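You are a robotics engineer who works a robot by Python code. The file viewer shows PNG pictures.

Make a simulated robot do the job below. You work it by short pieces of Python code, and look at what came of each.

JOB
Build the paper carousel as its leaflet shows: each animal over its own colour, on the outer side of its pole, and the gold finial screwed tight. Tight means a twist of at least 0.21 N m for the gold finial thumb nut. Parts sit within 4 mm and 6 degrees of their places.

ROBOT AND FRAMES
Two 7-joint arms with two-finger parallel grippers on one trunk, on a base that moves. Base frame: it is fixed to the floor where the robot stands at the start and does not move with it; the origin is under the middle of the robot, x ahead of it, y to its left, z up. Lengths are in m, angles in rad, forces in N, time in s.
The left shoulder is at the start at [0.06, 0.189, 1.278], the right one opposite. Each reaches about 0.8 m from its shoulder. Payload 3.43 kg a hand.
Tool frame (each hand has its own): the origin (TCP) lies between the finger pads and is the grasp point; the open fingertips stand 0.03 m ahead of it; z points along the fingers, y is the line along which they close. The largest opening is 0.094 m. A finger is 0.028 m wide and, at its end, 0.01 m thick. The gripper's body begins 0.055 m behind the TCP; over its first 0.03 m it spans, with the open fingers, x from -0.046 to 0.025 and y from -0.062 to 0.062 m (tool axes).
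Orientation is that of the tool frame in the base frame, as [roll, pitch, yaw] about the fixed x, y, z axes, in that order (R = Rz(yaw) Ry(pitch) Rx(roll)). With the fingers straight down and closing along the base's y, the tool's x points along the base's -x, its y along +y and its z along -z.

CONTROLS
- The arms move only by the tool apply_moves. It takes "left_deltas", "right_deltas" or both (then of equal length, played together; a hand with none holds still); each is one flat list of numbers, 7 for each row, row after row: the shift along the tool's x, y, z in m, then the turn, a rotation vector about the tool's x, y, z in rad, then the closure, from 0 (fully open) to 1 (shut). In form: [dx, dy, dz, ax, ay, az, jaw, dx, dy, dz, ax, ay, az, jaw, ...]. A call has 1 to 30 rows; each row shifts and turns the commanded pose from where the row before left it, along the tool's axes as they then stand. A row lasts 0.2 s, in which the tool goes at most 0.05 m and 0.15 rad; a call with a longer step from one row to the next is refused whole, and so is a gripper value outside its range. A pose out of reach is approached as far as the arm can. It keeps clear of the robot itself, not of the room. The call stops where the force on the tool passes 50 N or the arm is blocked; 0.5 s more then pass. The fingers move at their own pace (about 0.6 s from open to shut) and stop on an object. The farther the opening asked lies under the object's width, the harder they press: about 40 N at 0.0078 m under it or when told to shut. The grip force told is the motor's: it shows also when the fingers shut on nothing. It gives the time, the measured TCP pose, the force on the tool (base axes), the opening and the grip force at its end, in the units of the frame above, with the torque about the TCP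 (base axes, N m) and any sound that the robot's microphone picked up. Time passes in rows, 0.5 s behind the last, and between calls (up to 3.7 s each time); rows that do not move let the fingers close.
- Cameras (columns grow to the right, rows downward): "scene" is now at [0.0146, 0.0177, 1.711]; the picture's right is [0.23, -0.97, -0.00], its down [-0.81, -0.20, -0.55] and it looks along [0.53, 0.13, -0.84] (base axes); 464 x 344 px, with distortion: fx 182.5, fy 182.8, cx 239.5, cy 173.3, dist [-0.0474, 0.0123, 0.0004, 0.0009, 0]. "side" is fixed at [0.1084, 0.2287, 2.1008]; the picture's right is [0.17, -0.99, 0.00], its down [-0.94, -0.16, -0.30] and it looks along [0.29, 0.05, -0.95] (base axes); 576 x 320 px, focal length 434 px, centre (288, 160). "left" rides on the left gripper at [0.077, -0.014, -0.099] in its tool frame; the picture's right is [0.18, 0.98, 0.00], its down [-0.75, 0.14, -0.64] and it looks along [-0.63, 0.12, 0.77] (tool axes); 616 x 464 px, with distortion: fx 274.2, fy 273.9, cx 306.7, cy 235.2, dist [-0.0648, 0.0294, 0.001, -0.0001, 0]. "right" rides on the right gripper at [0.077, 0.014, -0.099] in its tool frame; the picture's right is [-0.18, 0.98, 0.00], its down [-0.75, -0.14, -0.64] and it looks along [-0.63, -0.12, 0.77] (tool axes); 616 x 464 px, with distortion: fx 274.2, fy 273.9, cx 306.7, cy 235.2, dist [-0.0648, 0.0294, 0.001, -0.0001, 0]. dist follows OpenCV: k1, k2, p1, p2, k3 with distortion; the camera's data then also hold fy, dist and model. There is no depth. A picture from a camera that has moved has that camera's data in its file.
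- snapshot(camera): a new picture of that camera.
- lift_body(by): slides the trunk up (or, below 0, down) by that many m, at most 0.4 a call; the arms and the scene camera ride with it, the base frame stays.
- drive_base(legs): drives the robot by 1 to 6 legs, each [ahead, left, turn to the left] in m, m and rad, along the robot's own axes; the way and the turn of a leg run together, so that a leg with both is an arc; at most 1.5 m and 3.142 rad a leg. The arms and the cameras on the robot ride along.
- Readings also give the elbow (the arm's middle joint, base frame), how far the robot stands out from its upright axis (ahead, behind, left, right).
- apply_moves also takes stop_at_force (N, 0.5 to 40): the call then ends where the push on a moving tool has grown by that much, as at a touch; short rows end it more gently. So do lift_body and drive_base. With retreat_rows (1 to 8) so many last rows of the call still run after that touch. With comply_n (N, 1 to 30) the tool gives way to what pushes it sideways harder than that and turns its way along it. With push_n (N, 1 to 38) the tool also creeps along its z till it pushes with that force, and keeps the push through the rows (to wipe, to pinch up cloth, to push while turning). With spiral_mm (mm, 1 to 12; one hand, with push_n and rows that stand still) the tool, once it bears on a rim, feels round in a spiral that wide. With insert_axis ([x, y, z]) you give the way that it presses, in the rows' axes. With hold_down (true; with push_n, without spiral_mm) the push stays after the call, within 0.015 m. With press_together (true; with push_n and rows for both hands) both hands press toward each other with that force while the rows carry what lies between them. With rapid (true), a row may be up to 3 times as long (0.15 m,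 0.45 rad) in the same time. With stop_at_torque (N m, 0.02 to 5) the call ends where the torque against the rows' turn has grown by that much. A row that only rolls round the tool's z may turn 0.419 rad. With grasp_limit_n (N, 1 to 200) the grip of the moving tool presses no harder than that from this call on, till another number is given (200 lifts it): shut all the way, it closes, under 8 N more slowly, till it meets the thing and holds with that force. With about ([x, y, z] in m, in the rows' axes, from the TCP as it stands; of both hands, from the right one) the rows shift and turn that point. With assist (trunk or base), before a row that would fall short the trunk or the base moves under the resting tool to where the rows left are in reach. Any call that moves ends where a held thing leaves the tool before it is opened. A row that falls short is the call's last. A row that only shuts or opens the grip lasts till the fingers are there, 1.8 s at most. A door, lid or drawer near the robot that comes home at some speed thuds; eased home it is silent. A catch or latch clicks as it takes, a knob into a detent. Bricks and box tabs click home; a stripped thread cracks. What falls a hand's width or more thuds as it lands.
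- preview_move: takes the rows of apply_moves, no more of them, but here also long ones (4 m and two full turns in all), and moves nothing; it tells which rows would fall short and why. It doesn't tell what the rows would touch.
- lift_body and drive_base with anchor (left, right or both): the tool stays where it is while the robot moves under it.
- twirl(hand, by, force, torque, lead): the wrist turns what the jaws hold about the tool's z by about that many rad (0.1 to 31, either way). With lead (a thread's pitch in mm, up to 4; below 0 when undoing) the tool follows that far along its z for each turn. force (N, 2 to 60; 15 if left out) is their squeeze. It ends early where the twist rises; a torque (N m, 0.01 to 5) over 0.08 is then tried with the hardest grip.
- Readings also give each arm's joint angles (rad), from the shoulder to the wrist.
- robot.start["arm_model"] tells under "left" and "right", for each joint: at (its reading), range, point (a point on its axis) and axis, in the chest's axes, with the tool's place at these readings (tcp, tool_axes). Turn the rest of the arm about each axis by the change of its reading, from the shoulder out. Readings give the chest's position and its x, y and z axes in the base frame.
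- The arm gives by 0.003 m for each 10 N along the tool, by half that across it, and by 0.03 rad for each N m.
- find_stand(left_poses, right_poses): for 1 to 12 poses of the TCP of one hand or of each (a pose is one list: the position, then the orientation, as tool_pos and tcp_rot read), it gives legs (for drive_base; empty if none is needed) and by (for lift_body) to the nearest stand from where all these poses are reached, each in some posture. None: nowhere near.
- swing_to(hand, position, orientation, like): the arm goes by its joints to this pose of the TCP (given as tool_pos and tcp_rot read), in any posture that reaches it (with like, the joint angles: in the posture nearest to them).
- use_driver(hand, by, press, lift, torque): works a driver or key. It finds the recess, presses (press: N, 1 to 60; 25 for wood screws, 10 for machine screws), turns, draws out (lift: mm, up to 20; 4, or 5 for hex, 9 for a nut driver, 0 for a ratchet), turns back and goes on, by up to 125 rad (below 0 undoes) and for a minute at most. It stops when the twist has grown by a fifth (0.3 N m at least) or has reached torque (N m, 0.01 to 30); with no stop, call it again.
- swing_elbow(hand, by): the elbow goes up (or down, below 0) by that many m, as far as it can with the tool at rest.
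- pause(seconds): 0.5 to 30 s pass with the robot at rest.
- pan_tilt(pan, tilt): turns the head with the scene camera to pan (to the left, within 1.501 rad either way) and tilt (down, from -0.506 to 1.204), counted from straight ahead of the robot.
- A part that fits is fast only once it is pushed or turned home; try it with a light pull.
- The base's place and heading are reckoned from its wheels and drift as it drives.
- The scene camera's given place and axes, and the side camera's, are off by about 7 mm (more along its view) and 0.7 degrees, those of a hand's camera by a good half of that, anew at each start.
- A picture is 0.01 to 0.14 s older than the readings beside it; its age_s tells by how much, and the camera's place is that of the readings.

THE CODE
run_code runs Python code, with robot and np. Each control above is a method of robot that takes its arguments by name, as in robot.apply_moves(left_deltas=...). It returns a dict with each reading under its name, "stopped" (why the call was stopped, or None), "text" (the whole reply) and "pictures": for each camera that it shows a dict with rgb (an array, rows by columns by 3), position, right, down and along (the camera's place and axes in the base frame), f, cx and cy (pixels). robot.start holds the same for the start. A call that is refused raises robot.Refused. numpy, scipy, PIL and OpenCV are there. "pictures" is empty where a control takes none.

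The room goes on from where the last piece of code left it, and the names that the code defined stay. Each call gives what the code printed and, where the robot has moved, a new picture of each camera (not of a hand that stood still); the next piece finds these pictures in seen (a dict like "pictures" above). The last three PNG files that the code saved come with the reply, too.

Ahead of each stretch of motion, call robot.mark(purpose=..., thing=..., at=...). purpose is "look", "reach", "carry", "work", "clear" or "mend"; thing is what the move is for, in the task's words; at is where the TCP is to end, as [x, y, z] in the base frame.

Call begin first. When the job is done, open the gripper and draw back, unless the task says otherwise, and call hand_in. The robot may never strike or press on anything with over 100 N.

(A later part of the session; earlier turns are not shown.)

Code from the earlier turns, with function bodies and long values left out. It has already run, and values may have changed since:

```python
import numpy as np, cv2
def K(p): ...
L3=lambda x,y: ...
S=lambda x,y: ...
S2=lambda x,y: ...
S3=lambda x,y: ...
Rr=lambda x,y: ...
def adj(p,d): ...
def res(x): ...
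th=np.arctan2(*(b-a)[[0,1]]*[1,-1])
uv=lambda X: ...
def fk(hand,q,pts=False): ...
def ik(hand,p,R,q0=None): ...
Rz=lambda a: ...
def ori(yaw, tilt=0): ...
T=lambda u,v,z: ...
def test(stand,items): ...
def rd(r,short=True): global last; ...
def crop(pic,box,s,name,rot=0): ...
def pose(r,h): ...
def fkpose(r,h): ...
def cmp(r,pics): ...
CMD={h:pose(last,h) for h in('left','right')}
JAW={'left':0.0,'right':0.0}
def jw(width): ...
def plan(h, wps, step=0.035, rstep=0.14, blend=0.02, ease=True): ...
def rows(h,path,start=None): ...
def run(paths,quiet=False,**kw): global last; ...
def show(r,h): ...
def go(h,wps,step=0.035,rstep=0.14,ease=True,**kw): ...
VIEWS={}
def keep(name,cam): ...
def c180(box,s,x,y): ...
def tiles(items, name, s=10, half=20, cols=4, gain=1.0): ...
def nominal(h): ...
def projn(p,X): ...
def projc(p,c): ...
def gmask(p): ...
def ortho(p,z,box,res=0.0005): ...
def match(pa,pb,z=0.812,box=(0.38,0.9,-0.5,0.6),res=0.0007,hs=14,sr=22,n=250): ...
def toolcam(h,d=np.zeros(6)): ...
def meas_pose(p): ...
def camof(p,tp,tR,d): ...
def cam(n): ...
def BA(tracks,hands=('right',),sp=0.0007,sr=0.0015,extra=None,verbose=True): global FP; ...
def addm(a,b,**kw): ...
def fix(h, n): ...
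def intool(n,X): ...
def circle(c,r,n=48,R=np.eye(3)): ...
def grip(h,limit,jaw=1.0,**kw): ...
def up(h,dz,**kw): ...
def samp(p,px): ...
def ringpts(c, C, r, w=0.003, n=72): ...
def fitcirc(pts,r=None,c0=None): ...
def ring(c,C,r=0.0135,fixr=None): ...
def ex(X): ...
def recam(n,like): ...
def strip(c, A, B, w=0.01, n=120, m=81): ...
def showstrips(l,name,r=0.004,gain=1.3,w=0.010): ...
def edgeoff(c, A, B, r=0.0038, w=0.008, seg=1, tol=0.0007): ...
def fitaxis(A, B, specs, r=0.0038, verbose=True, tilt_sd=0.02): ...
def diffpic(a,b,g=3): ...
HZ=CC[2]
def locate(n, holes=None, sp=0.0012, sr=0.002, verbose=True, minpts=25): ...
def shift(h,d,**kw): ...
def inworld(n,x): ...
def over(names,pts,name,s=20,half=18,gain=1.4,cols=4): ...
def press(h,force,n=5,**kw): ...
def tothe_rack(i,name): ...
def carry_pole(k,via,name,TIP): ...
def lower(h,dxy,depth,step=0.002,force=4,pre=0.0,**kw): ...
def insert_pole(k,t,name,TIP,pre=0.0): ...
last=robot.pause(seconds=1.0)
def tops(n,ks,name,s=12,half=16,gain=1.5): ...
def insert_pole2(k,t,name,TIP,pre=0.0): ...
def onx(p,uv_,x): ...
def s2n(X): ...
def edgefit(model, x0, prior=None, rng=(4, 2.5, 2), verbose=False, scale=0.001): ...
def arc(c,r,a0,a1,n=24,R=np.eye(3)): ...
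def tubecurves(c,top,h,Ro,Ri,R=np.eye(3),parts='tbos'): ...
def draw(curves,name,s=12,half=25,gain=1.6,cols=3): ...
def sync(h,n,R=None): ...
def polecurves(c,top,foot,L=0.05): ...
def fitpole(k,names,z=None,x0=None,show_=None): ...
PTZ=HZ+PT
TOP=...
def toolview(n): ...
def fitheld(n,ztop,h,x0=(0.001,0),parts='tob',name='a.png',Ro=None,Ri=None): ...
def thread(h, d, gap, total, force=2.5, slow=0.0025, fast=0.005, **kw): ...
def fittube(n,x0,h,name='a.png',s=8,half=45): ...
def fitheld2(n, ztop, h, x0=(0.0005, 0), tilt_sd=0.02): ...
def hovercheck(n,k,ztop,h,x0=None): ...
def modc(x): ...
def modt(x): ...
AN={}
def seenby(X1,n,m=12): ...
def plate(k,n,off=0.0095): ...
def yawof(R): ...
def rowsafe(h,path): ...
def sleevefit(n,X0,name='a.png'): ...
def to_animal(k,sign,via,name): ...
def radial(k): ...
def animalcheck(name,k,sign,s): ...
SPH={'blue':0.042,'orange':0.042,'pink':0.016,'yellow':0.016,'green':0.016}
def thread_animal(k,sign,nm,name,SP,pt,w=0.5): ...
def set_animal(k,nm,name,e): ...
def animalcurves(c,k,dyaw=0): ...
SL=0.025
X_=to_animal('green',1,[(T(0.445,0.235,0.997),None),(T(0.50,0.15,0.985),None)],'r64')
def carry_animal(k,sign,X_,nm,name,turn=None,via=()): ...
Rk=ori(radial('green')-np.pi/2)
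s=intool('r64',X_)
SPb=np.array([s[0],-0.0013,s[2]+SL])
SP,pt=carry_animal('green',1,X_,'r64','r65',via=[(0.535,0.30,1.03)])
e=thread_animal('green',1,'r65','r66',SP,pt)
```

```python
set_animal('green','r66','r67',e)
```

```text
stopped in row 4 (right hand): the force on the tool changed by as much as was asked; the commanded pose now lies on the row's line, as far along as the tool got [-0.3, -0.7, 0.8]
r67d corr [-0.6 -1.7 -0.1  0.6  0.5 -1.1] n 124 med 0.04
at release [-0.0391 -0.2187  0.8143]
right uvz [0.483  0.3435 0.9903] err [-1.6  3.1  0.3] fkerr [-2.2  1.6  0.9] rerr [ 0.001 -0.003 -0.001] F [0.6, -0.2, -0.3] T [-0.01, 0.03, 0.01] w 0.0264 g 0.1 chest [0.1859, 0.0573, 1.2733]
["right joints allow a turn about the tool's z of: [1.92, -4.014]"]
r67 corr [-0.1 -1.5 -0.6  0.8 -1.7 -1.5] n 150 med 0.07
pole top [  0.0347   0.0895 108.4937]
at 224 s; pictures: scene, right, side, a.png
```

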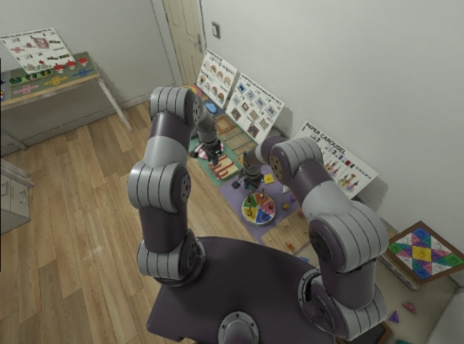

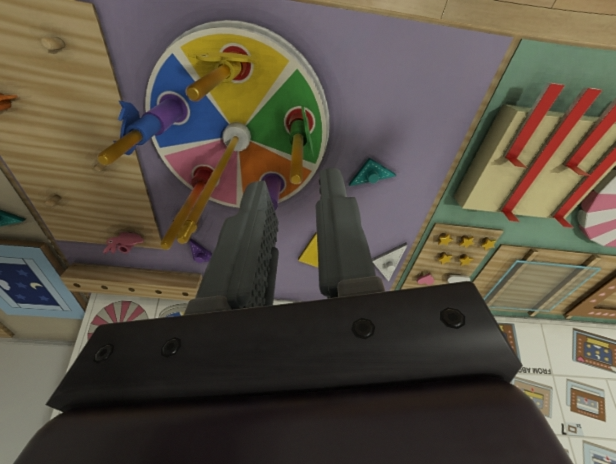

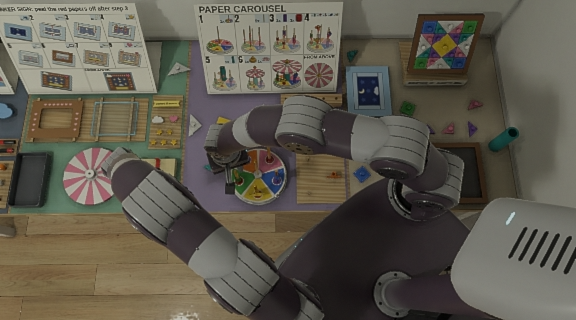

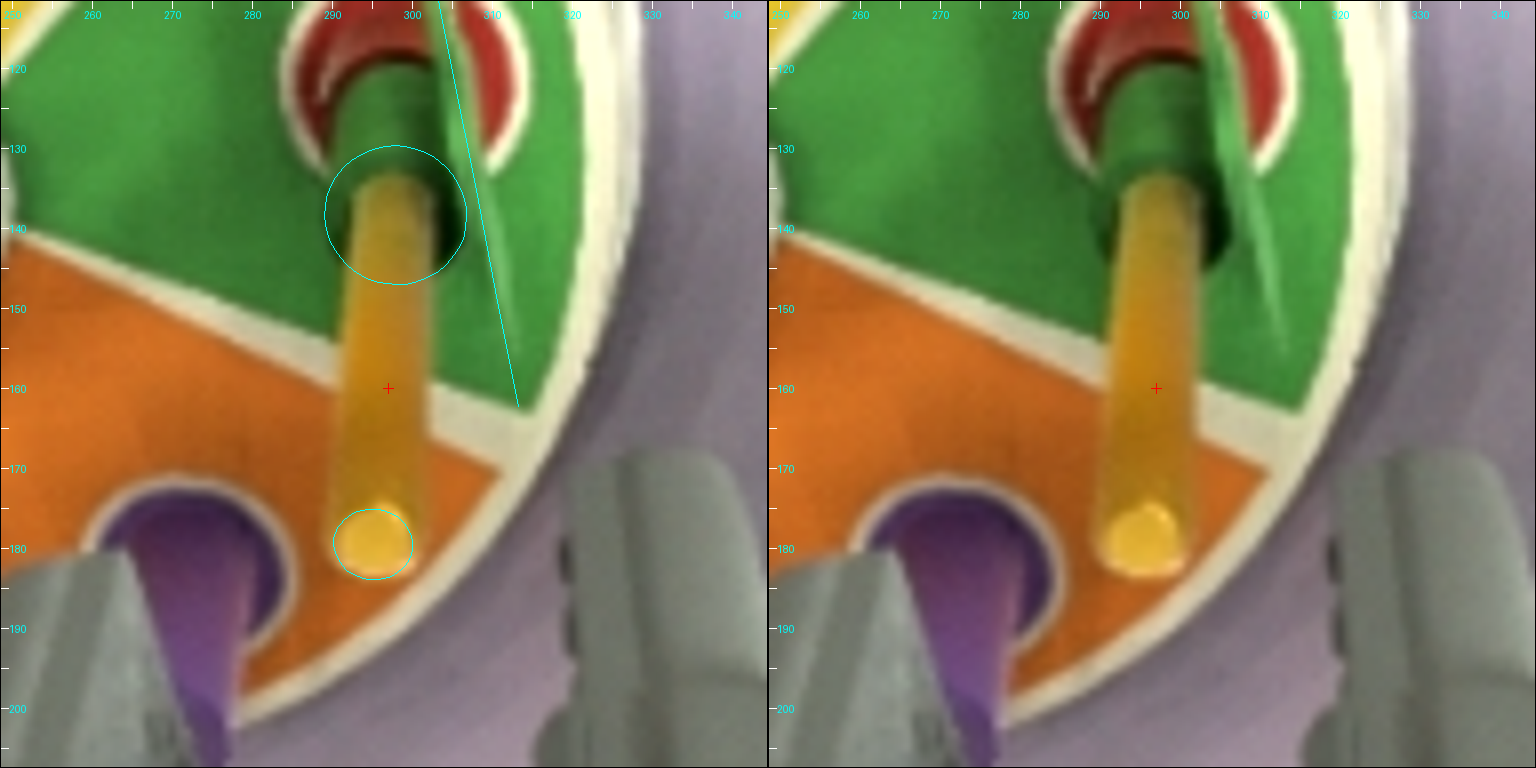

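```python
print({k:uv(v) for k,v in AN.items()})
print(np.degrees(radial('orange')-np.pi/2-th),np.degrees(radial('pink')+np.pi/2-th))
c=cam('r67'); print(c['position'],uv(c['position']))
tiles([(c,projn(c,np.array([AN['pink']]))[0]),(c,(190,228))],'a.png',s=10,half=36,gain=1.7)
```

```text
{'blue': array([0.4434, 0.1301, 0.8307]), 'orange': array([0.4966, 0.053 , 0.8305]), 'green': array([0.5531, 0.1275, 0.8305]), 'yellow': array([0.6064, 0.0504, 0.8305]), 'pink': array([0.663 , 0.125 , 0.8305])}
-55.26013969528412 52.77138519890995
[0.3373 0.4037 1.0848] [0.4025 0.3387 1.0848]
at 224 s; pictures: a.png
```

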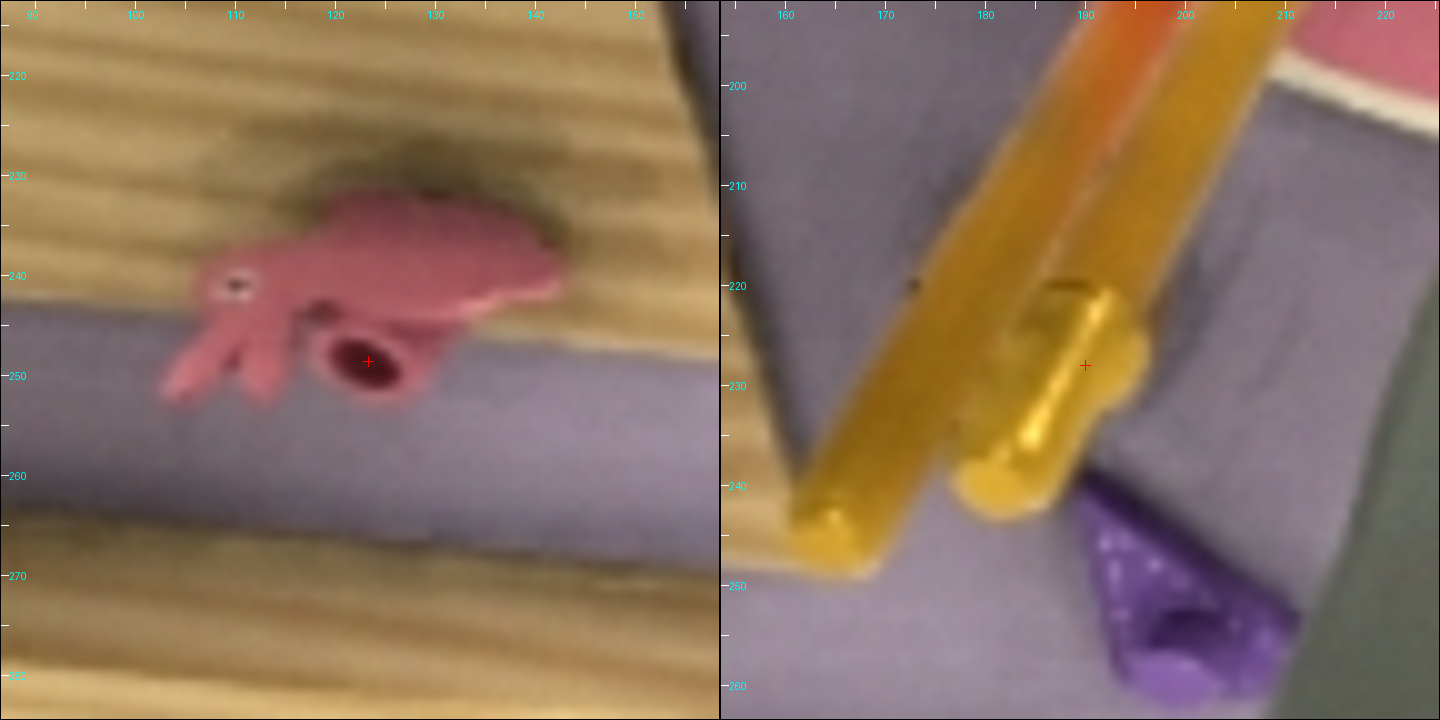

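```python
sync('right','r67')
X_=to_animal('orange',1,[(T(0.474,0.325,1.018),ori(th+0.42)),(T(0.478,0.25,1.022),ori(th+0.80)),(T(0.49,0.11,0.99),ori(th+1.38))],'r68')
```

```text
right uvz [0.4991 0.0507 0.8472] err [ 4.  -1.7 -2.3] fkerr [ 2.2 -0.9  0.9] rerr [-0.001 -0.002 -0.001] F [0.1, 0.3, -0.6] T [-0.03, 0.0, 0.02] w 0.0316 g 0.1 chest [0.1861, 0.0564, 1.2741]
["right joints allow a turn about the tool's z of: [3.84, -2.269]"]
sleeve [0.4966 0.0512 0.8305] in tool [-0.0001  0.0017  0.018 ]
at 228 s; pictures: scene, right, side, a.png
```

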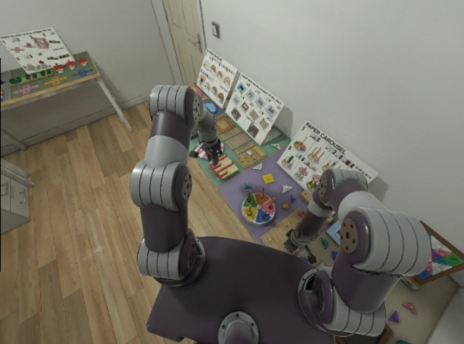

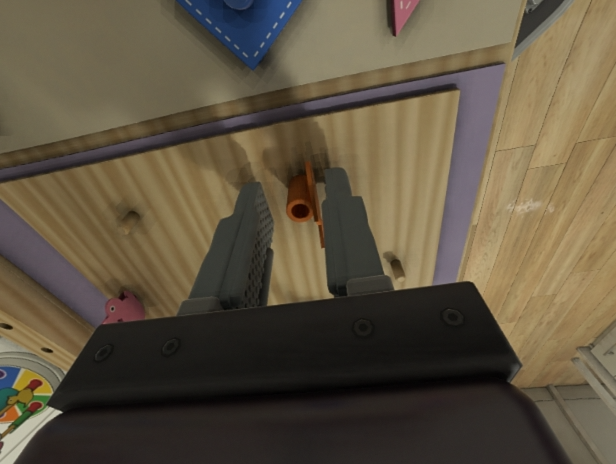

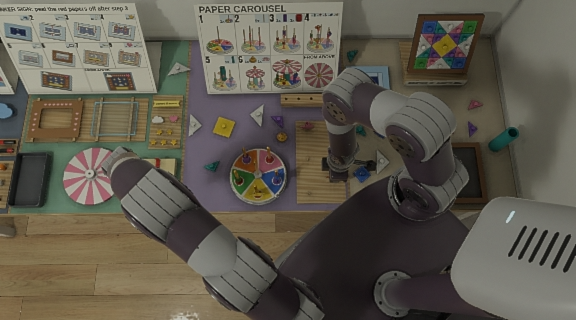

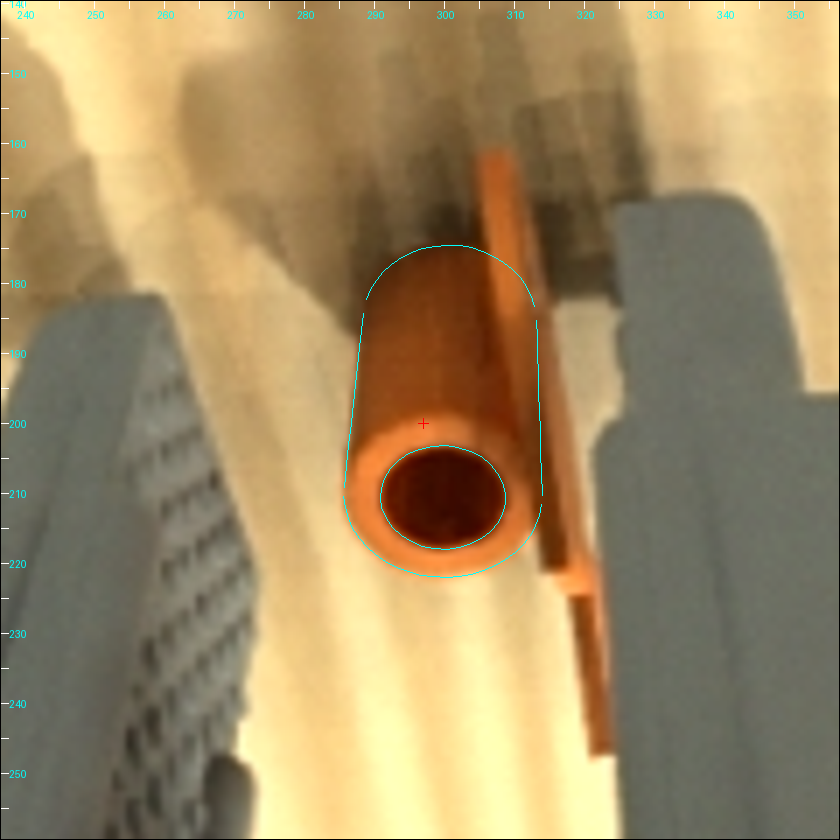

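```python
SP,pt=carry_animal('orange',1,X_,'r68','r69',via=[(0.542,0.21,1.02)])
```

```text
width 0.0154 8.6
pts [array([0.498, 0.051, 0.894]), array([0.505, 0.083, 0.985]), array([0.542, 0.21 , 1.02 ]), array([0.545, 0.285, 1.013]), array([0.551, 0.317, 1.001])]
right uvz [0.553  0.3183 1.0009] err [ 2.   1.3 -0.3] fkerr [0.3 1.9 2.5] rerr [-0.001  0.001 -0.001] F [-0.3, 0.0, -0.7] T [0.0, 0.02, 0.0] w 0.0153 g 8.6 chest [0.1878, 0.0581, 1.2761]
["right joints allow a turn about the tool's z of: [0.873, -5.061]"]
r69 corr [-1.6 -1.8  0.5 -0.1 -3.2  0.3] n 200 med 0.12
held [-0.     -0.0006  0.018 ] pole top - hole [ -0.0849  -0.6868 108.4772] vs map [ 0.8242 -0.6305  0.    ]
off [-1.0037  1.0393 23.7587] yaw err deg -0.027696506672561197
at 234 s; pictures: scene, right, side, a.png
```

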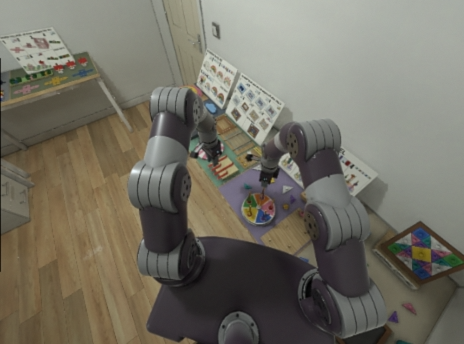

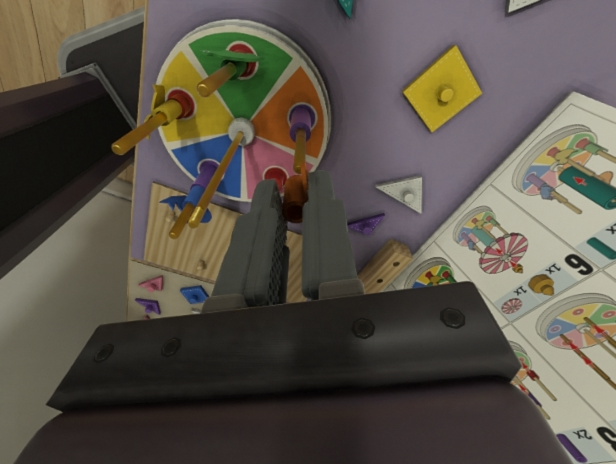

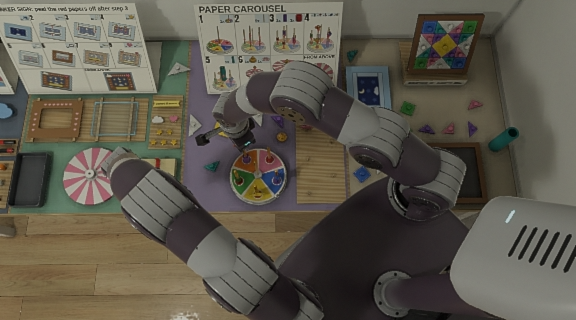

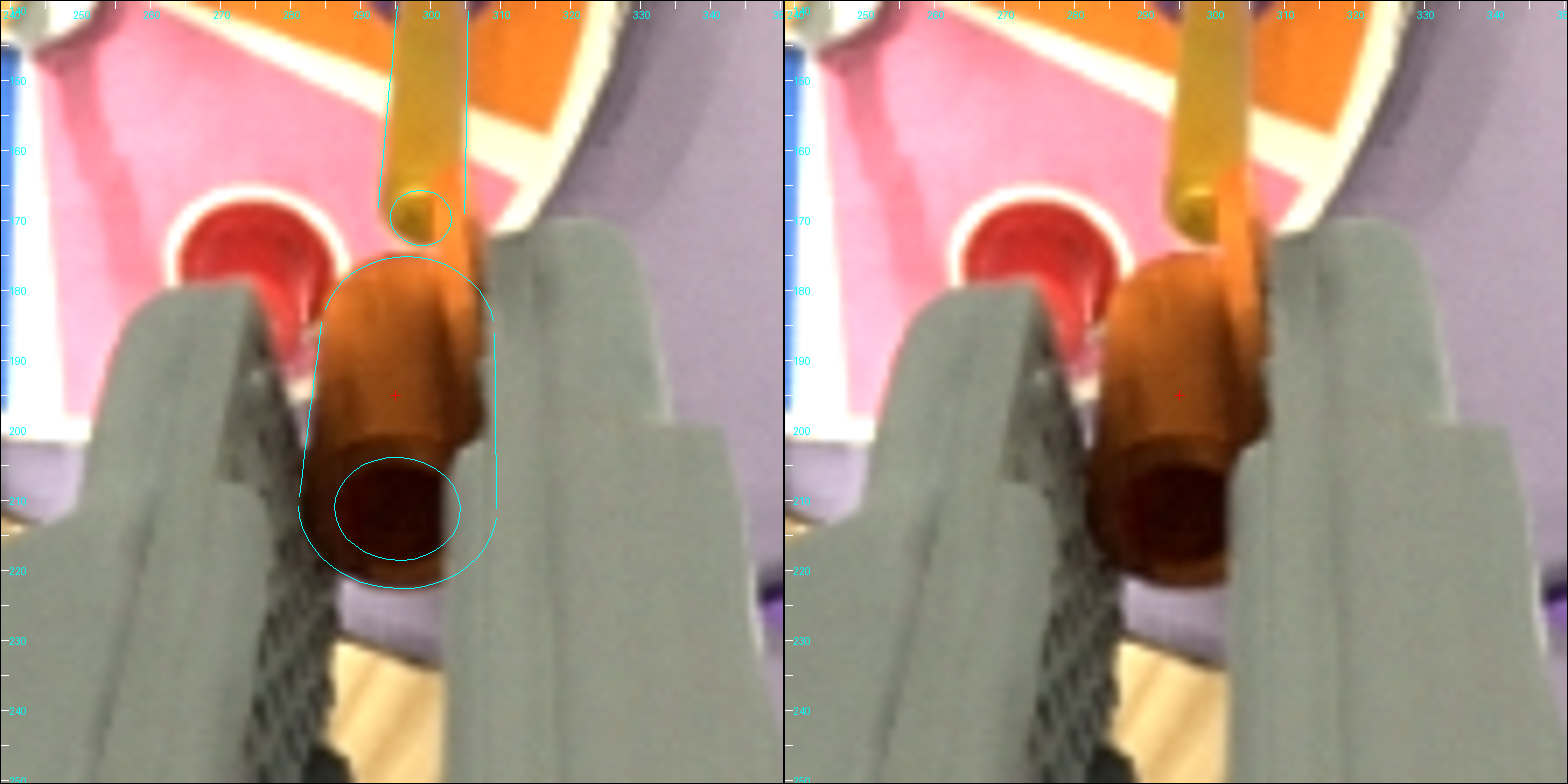

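```python
e=thread_animal('orange',1,'r69','r70',SP,pt)
from PIL import Image
im=VIEWS['r69']['rgb'][80:400,420:616]; Image.fromarray(im).rotate(-128,expand=True,resample=Image.BICUBIC).resize((1400,1400),Image.LANCZOS).save('b.png')
```

```text
right uvz [0.5511 0.3184 0.9149] err [0. 0. 0.] fkerr [ 0.9 -0.1  0.1] rerr [0. 0. 0.] F [-0.6, -1.0, -0.2] T [0.02, 0.03, -0.01] w 0.0153 g 8.2 chest [0.1879, 0.0581, 1.2761]
STOPPED stopped in row 20 (right hand): the force on the tool changed by as much as was asked; the commanded pose now lies on the row's line, as far along as the tool got
["right joints allow a turn about the tool's z of: [0.873, -5.061]", "stopped in row 20 (right hand): the force on the tool changed by as much as was asked; the commanded pose now lies on the row's line, as far along as the tool got"]
r70 corr [-0.9 -1.7 -0.5  0.1  0.3 -1.1] n 99 med 0.05
sleeve - place [-1.0412  0.1128  1.7661] yaw err deg -0.05253673192527243
at 238 s; pictures: scene, right, side, a.png, b.png
```

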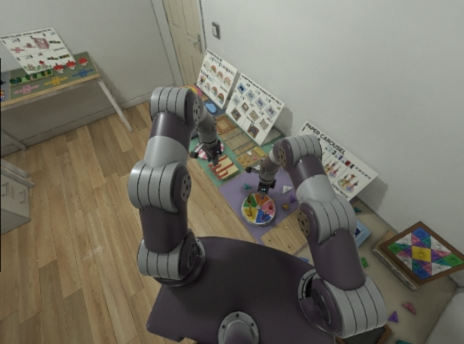

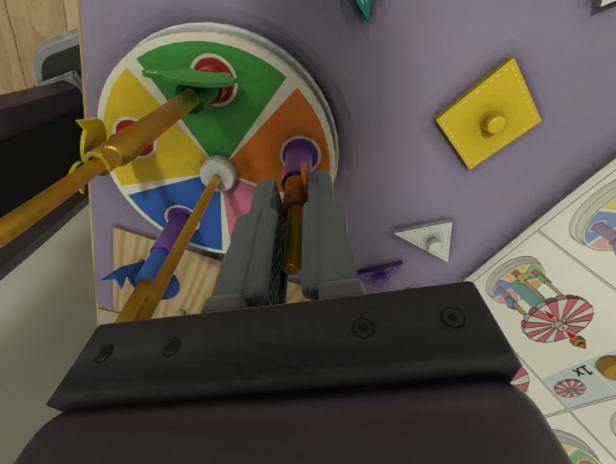

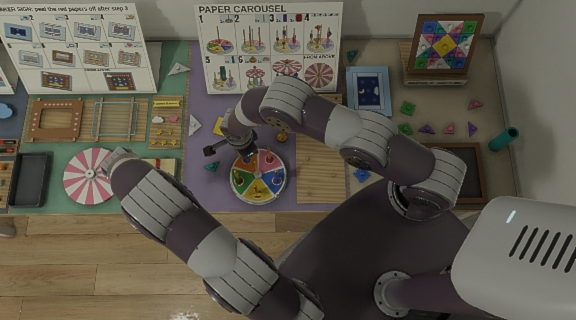

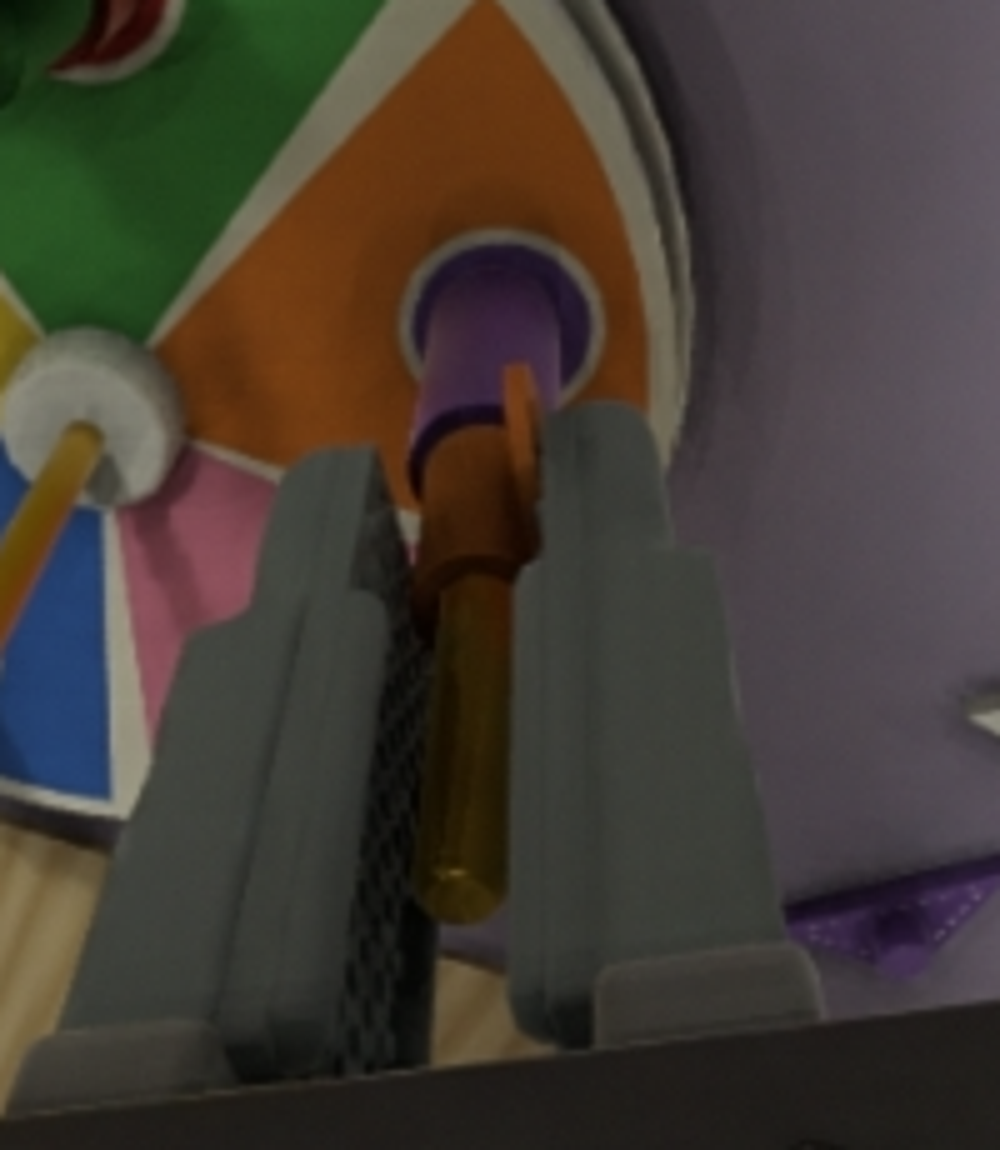

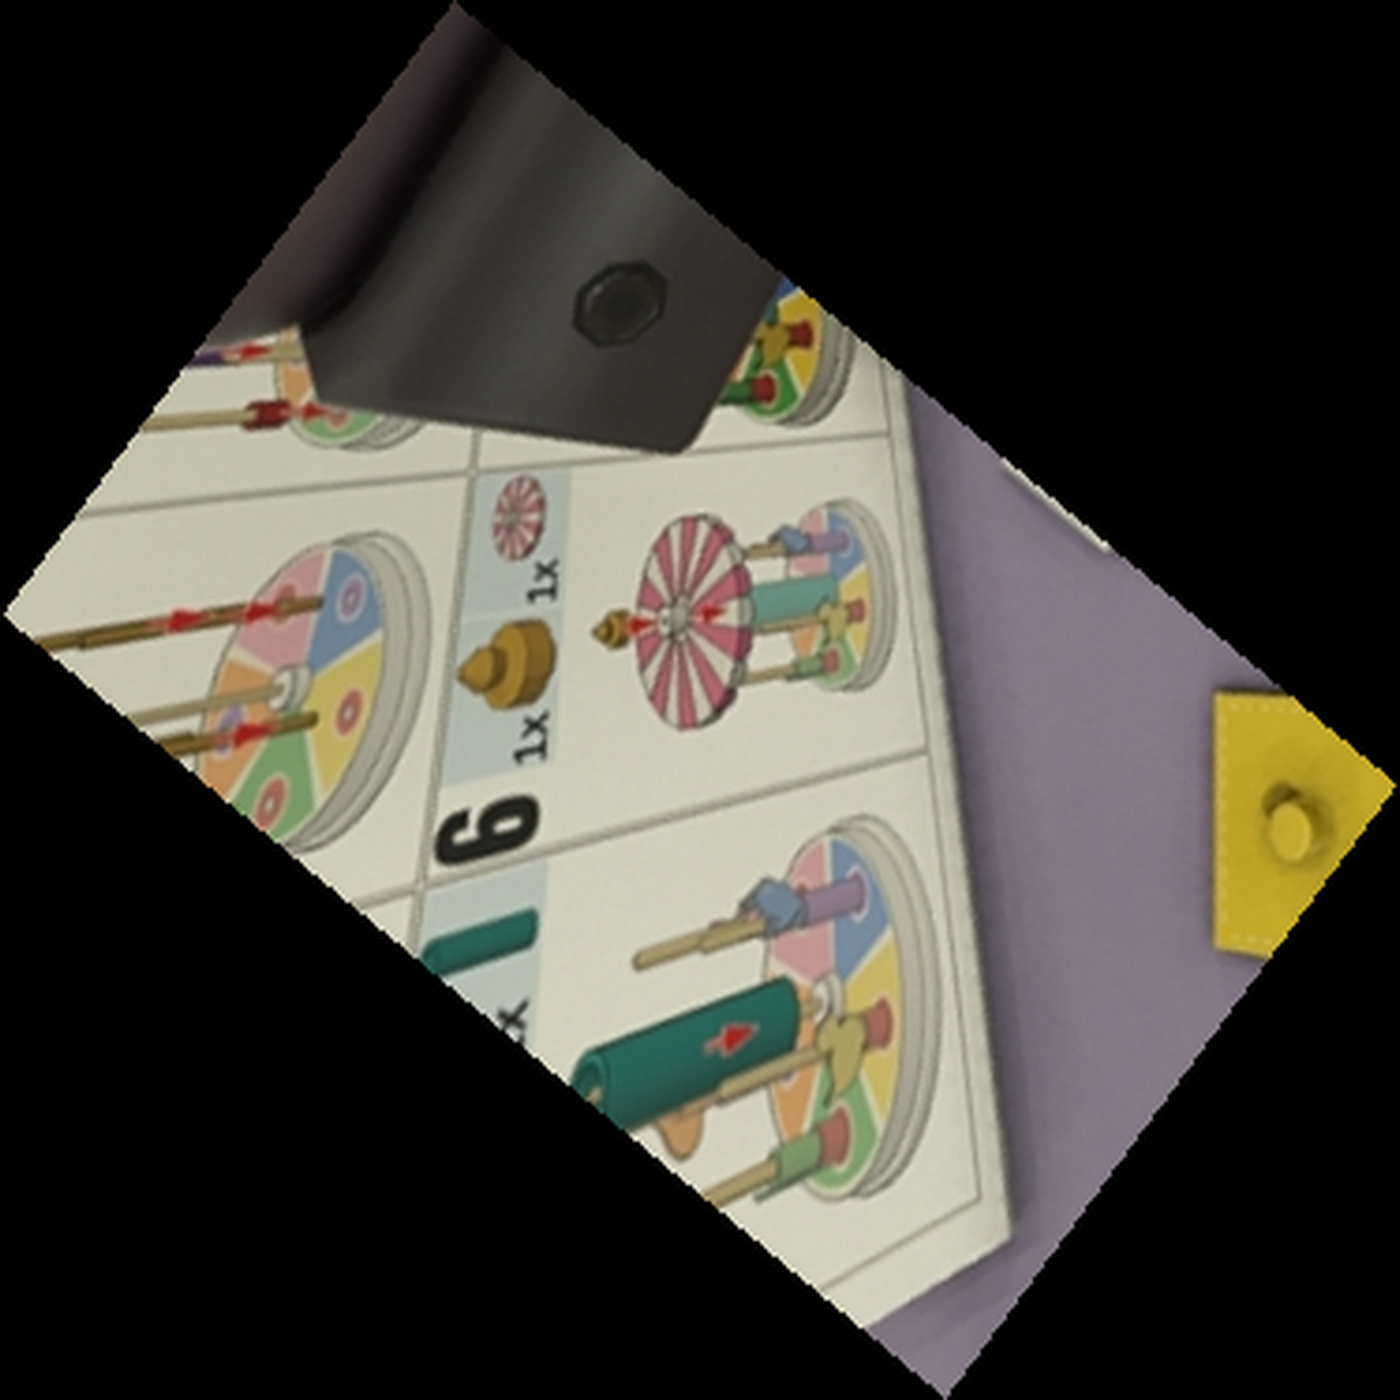

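```python
set_animal('orange','r70','r71',e)
```

```text
stopped in row 3 (right hand): the force on the tool changed by as much as was asked; the commanded pose now lies on the row's line, as far along as the tool got [-0.4, 0.7, -0.5]
r71d corr [-0.8 -2.2 -0.   0.8  0.1 -0.1] n 128 med 0.06
at release [-0.1434 -0.2541  1.8284]
right uvz [0.5526 0.3187 0.9909] err [1.1 2.4 0.9] fkerr [0.8 2.7 1.7] rerr [-0. -0.  0.] F [0.3, 0.3, 0.7] T [-0.06, 0.02, 0.04] w 0.0264 g 0.0 chest [0.1878, 0.0578, 1.2761]
["right joints allow a turn about the tool's z of: [0.873, -5.061]"]
r71 corr [-2.2 -2.6 -1.6  1.  -2.4 -1.2] n 192 med 0.11
pole top [ -0.5495   0.0899 108.4772]
at 241 s; pictures: scene, right, side, a.png
```

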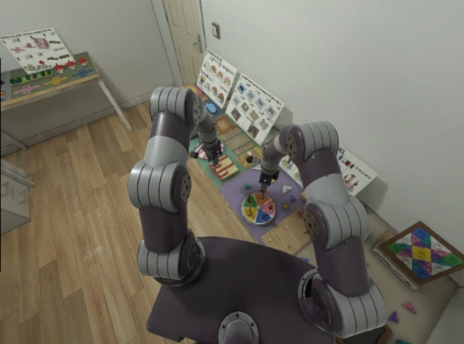

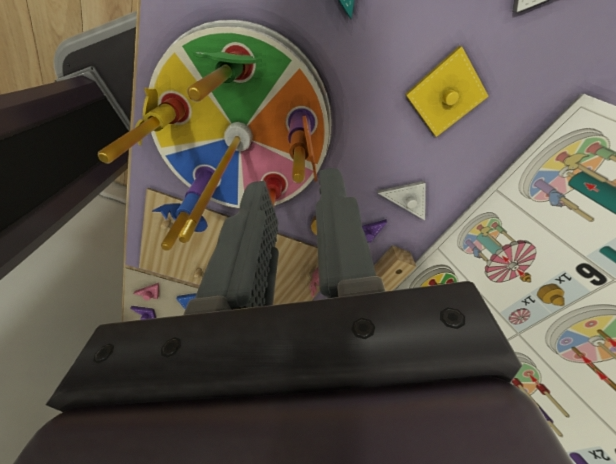

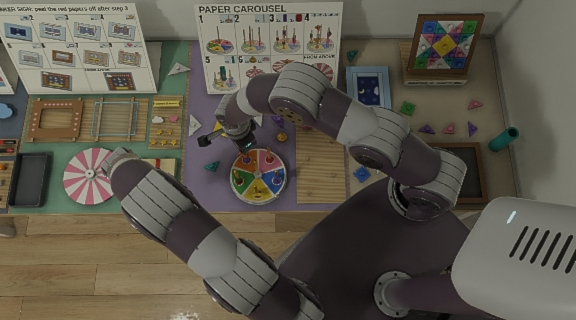

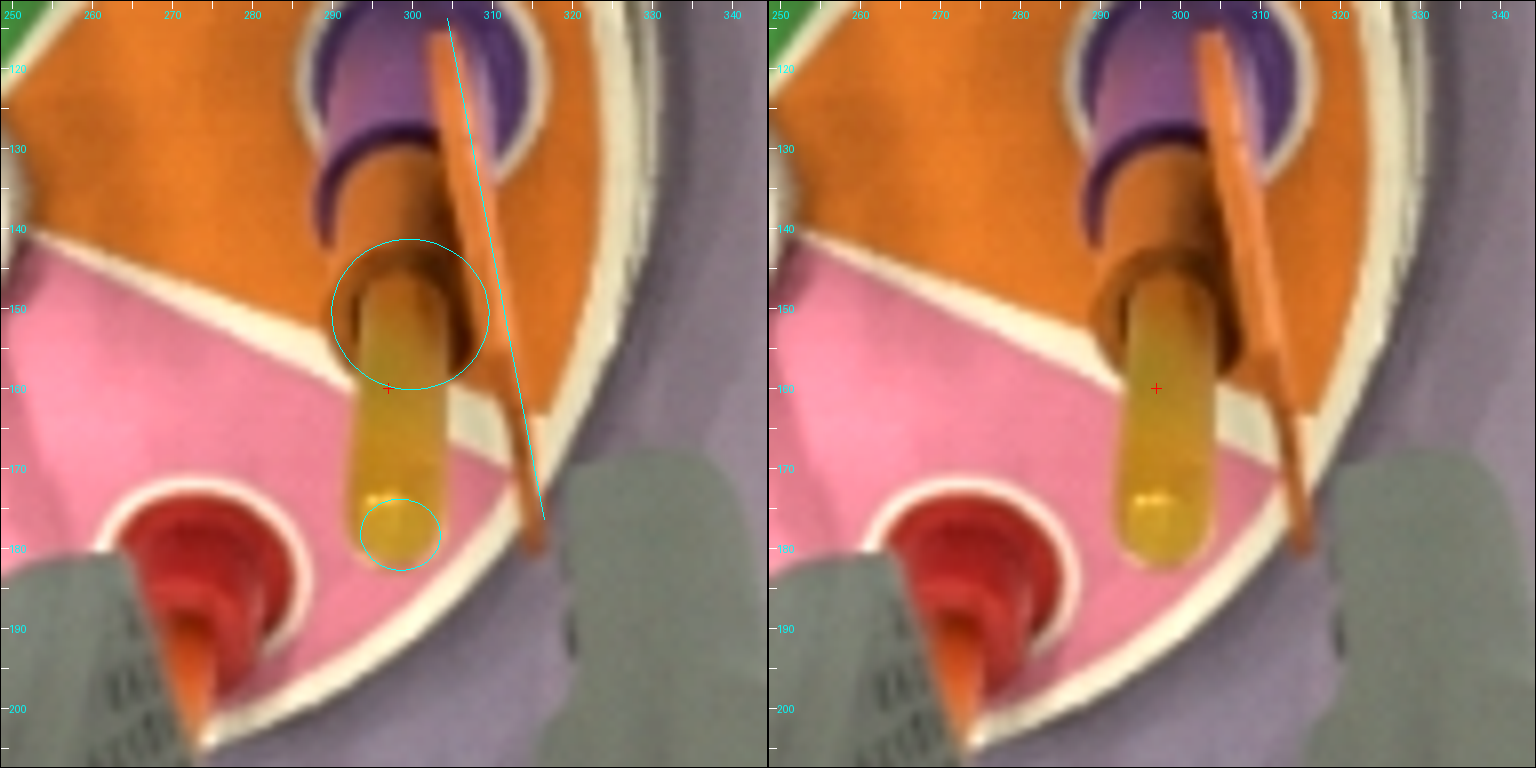

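```python
sync('right','r71')
X_=to_animal('pink',-1,[(T(0.60,0.245,0.995),ori(th-1.2)),(T(0.648,0.155,0.975),ori(th-1.5))],'r72')
```

```text
right uvz [0.6628 0.1263 0.8503] err [0.7 1.4 0.8] fkerr [ 0.9 -0.1  1.8] rerr [0.002 0.001 0.002] F [0.8, 0.2, -0.2] T [-0.01, -0.01, 0.01] w 0.0306 g 0.0 chest [0.1895, 0.056, 1.2763]
["right joints allow a turn about the tool's z of: [0.698, -5.236]"]
sleeve [0.665  0.1258 0.8305] in tool [-0.0001  0.0025  0.02  ]
at 244 s; pictures: scene, right, side, a.png
```

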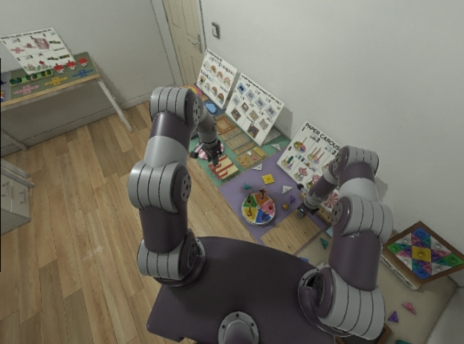

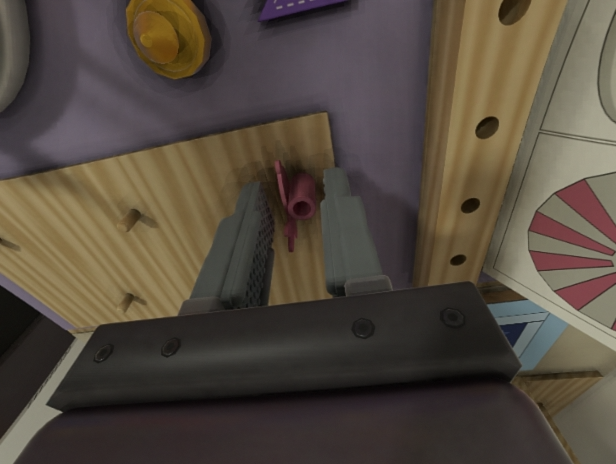

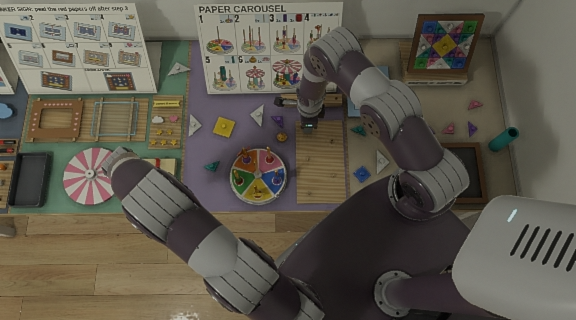

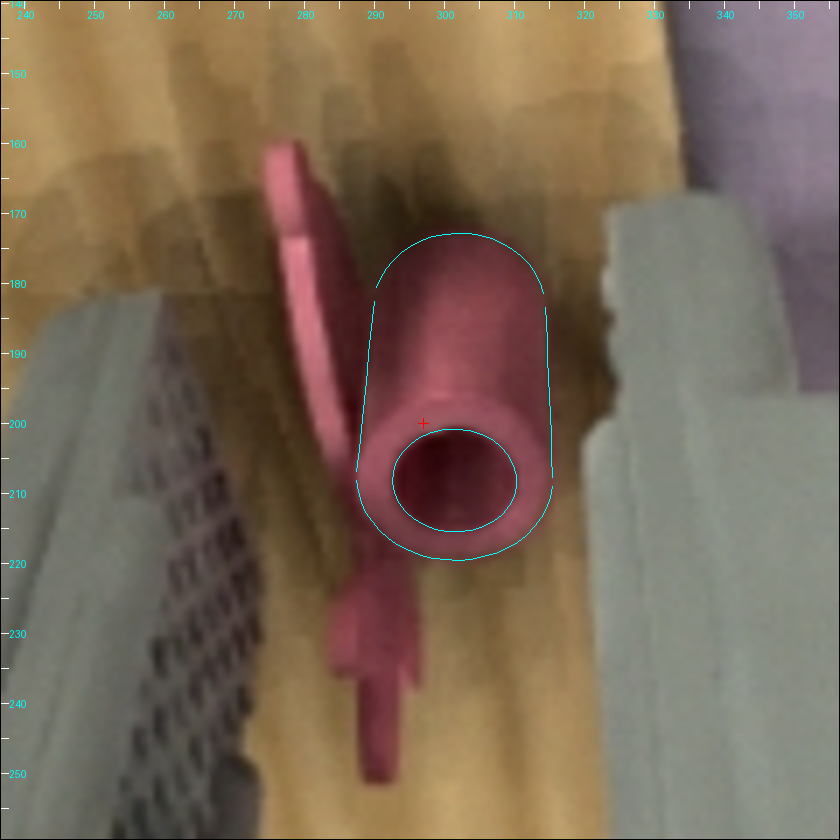

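```python
SP,pt=carry_animal('pink',-1,X_,'r72','r73')
```

```text
width 0.0157 9.8
pts [array([0.663, 0.126, 0.896]), array([0.649, 0.14 , 0.985]), array([0.564, 0.231, 1.015]), array([0.55 , 0.245, 1.003])]
right uvz [0.5497 0.2464 1.0035] err [-0.7  1.   0.3] fkerr [ 0.8 -0.4  1.6] rerr [-0.002  0.     0.002] F [-1.1, 0.5, 0.5] T [-0.02, 0.03, -0.02] w 0.0156 g 9.1 chest [0.189, 0.0563, 1.2763]
["right joints allow a turn about the tool's z of: [2.793, -3.142]"]
r73 corr [-1.1  0.  -0.8 -1.3  1.4 -1. ] n 183 med 0.08
held [0.0011 0.0008 0.02  ] pole top - hole [ -0.2092  -0.3868 108.5251] vs map [-0.225  -0.1829  0.    ]
off [-1.2315 -0.2143 22.047 ] yaw err deg 0.036657593490445284
at 250 s; pictures: scene, right, side, a.png
```

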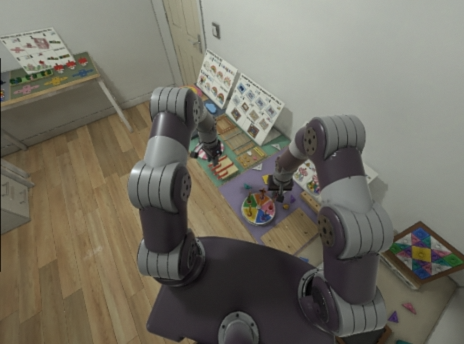

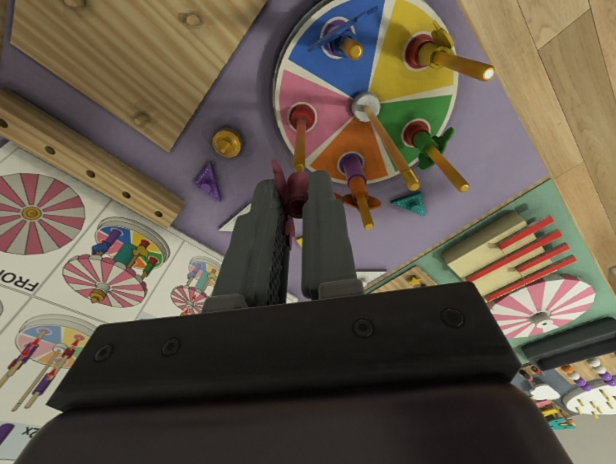

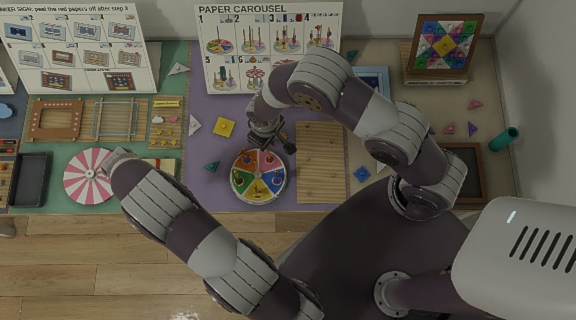

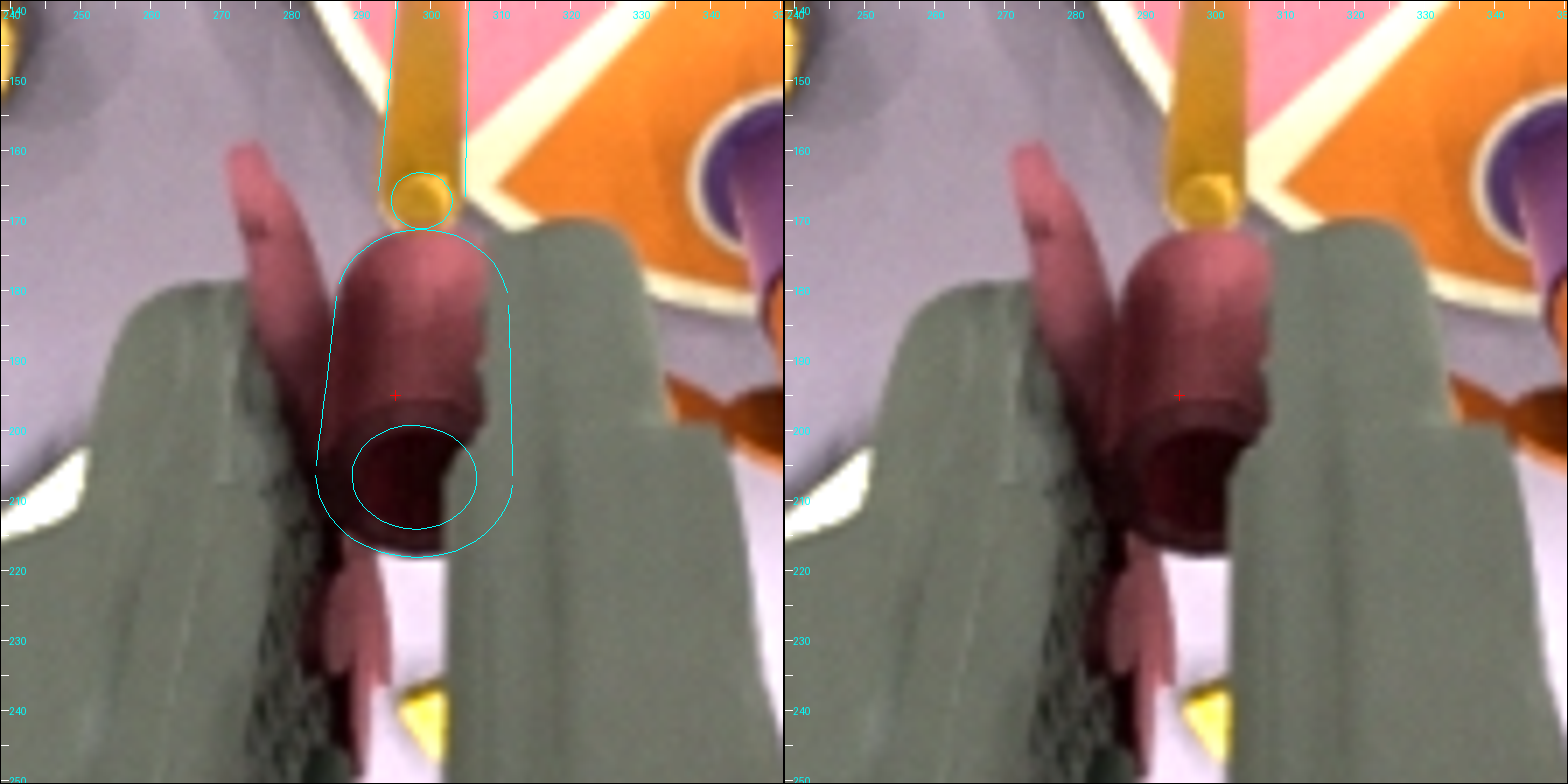

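```python
e=thread_animal('pink',-1,'r73','r74',SP,pt)
```

```text
right uvz [0.5513 0.2457 0.8908] err [0. 0. 0.] fkerr [-0.1 -0.6  0.6] rerr [0. 0. 0.] F [-0.4, 0.4, 0.4] T [0.02, -0.03, 0.01] w 0.0156 g 9.3 chest [0.1872, 0.0571, 1.2808]
STOPPED stopped in row 25 (right hand): the force on the tool changed by as much as was asked; the commanded pose now lies on the row's line, as far along as the tool got
["right joints allow a turn about the tool's z of: [2.793, -3.142]", "stopped in row 25 (right hand): the force on the tool changed by as much as was asked; the commanded pose now lies on the row's line, as far along as the tool got"]
r74 corr [-1.  -0.2 -0.4 -1.1 -0.5 -0.4] n 130 med 0.06
sleeve - place [-0.0243 -1.0239  2.0069] yaw err deg 0.0010709382364633795
at 256 s; pictures: scene, right, side, a.png
```

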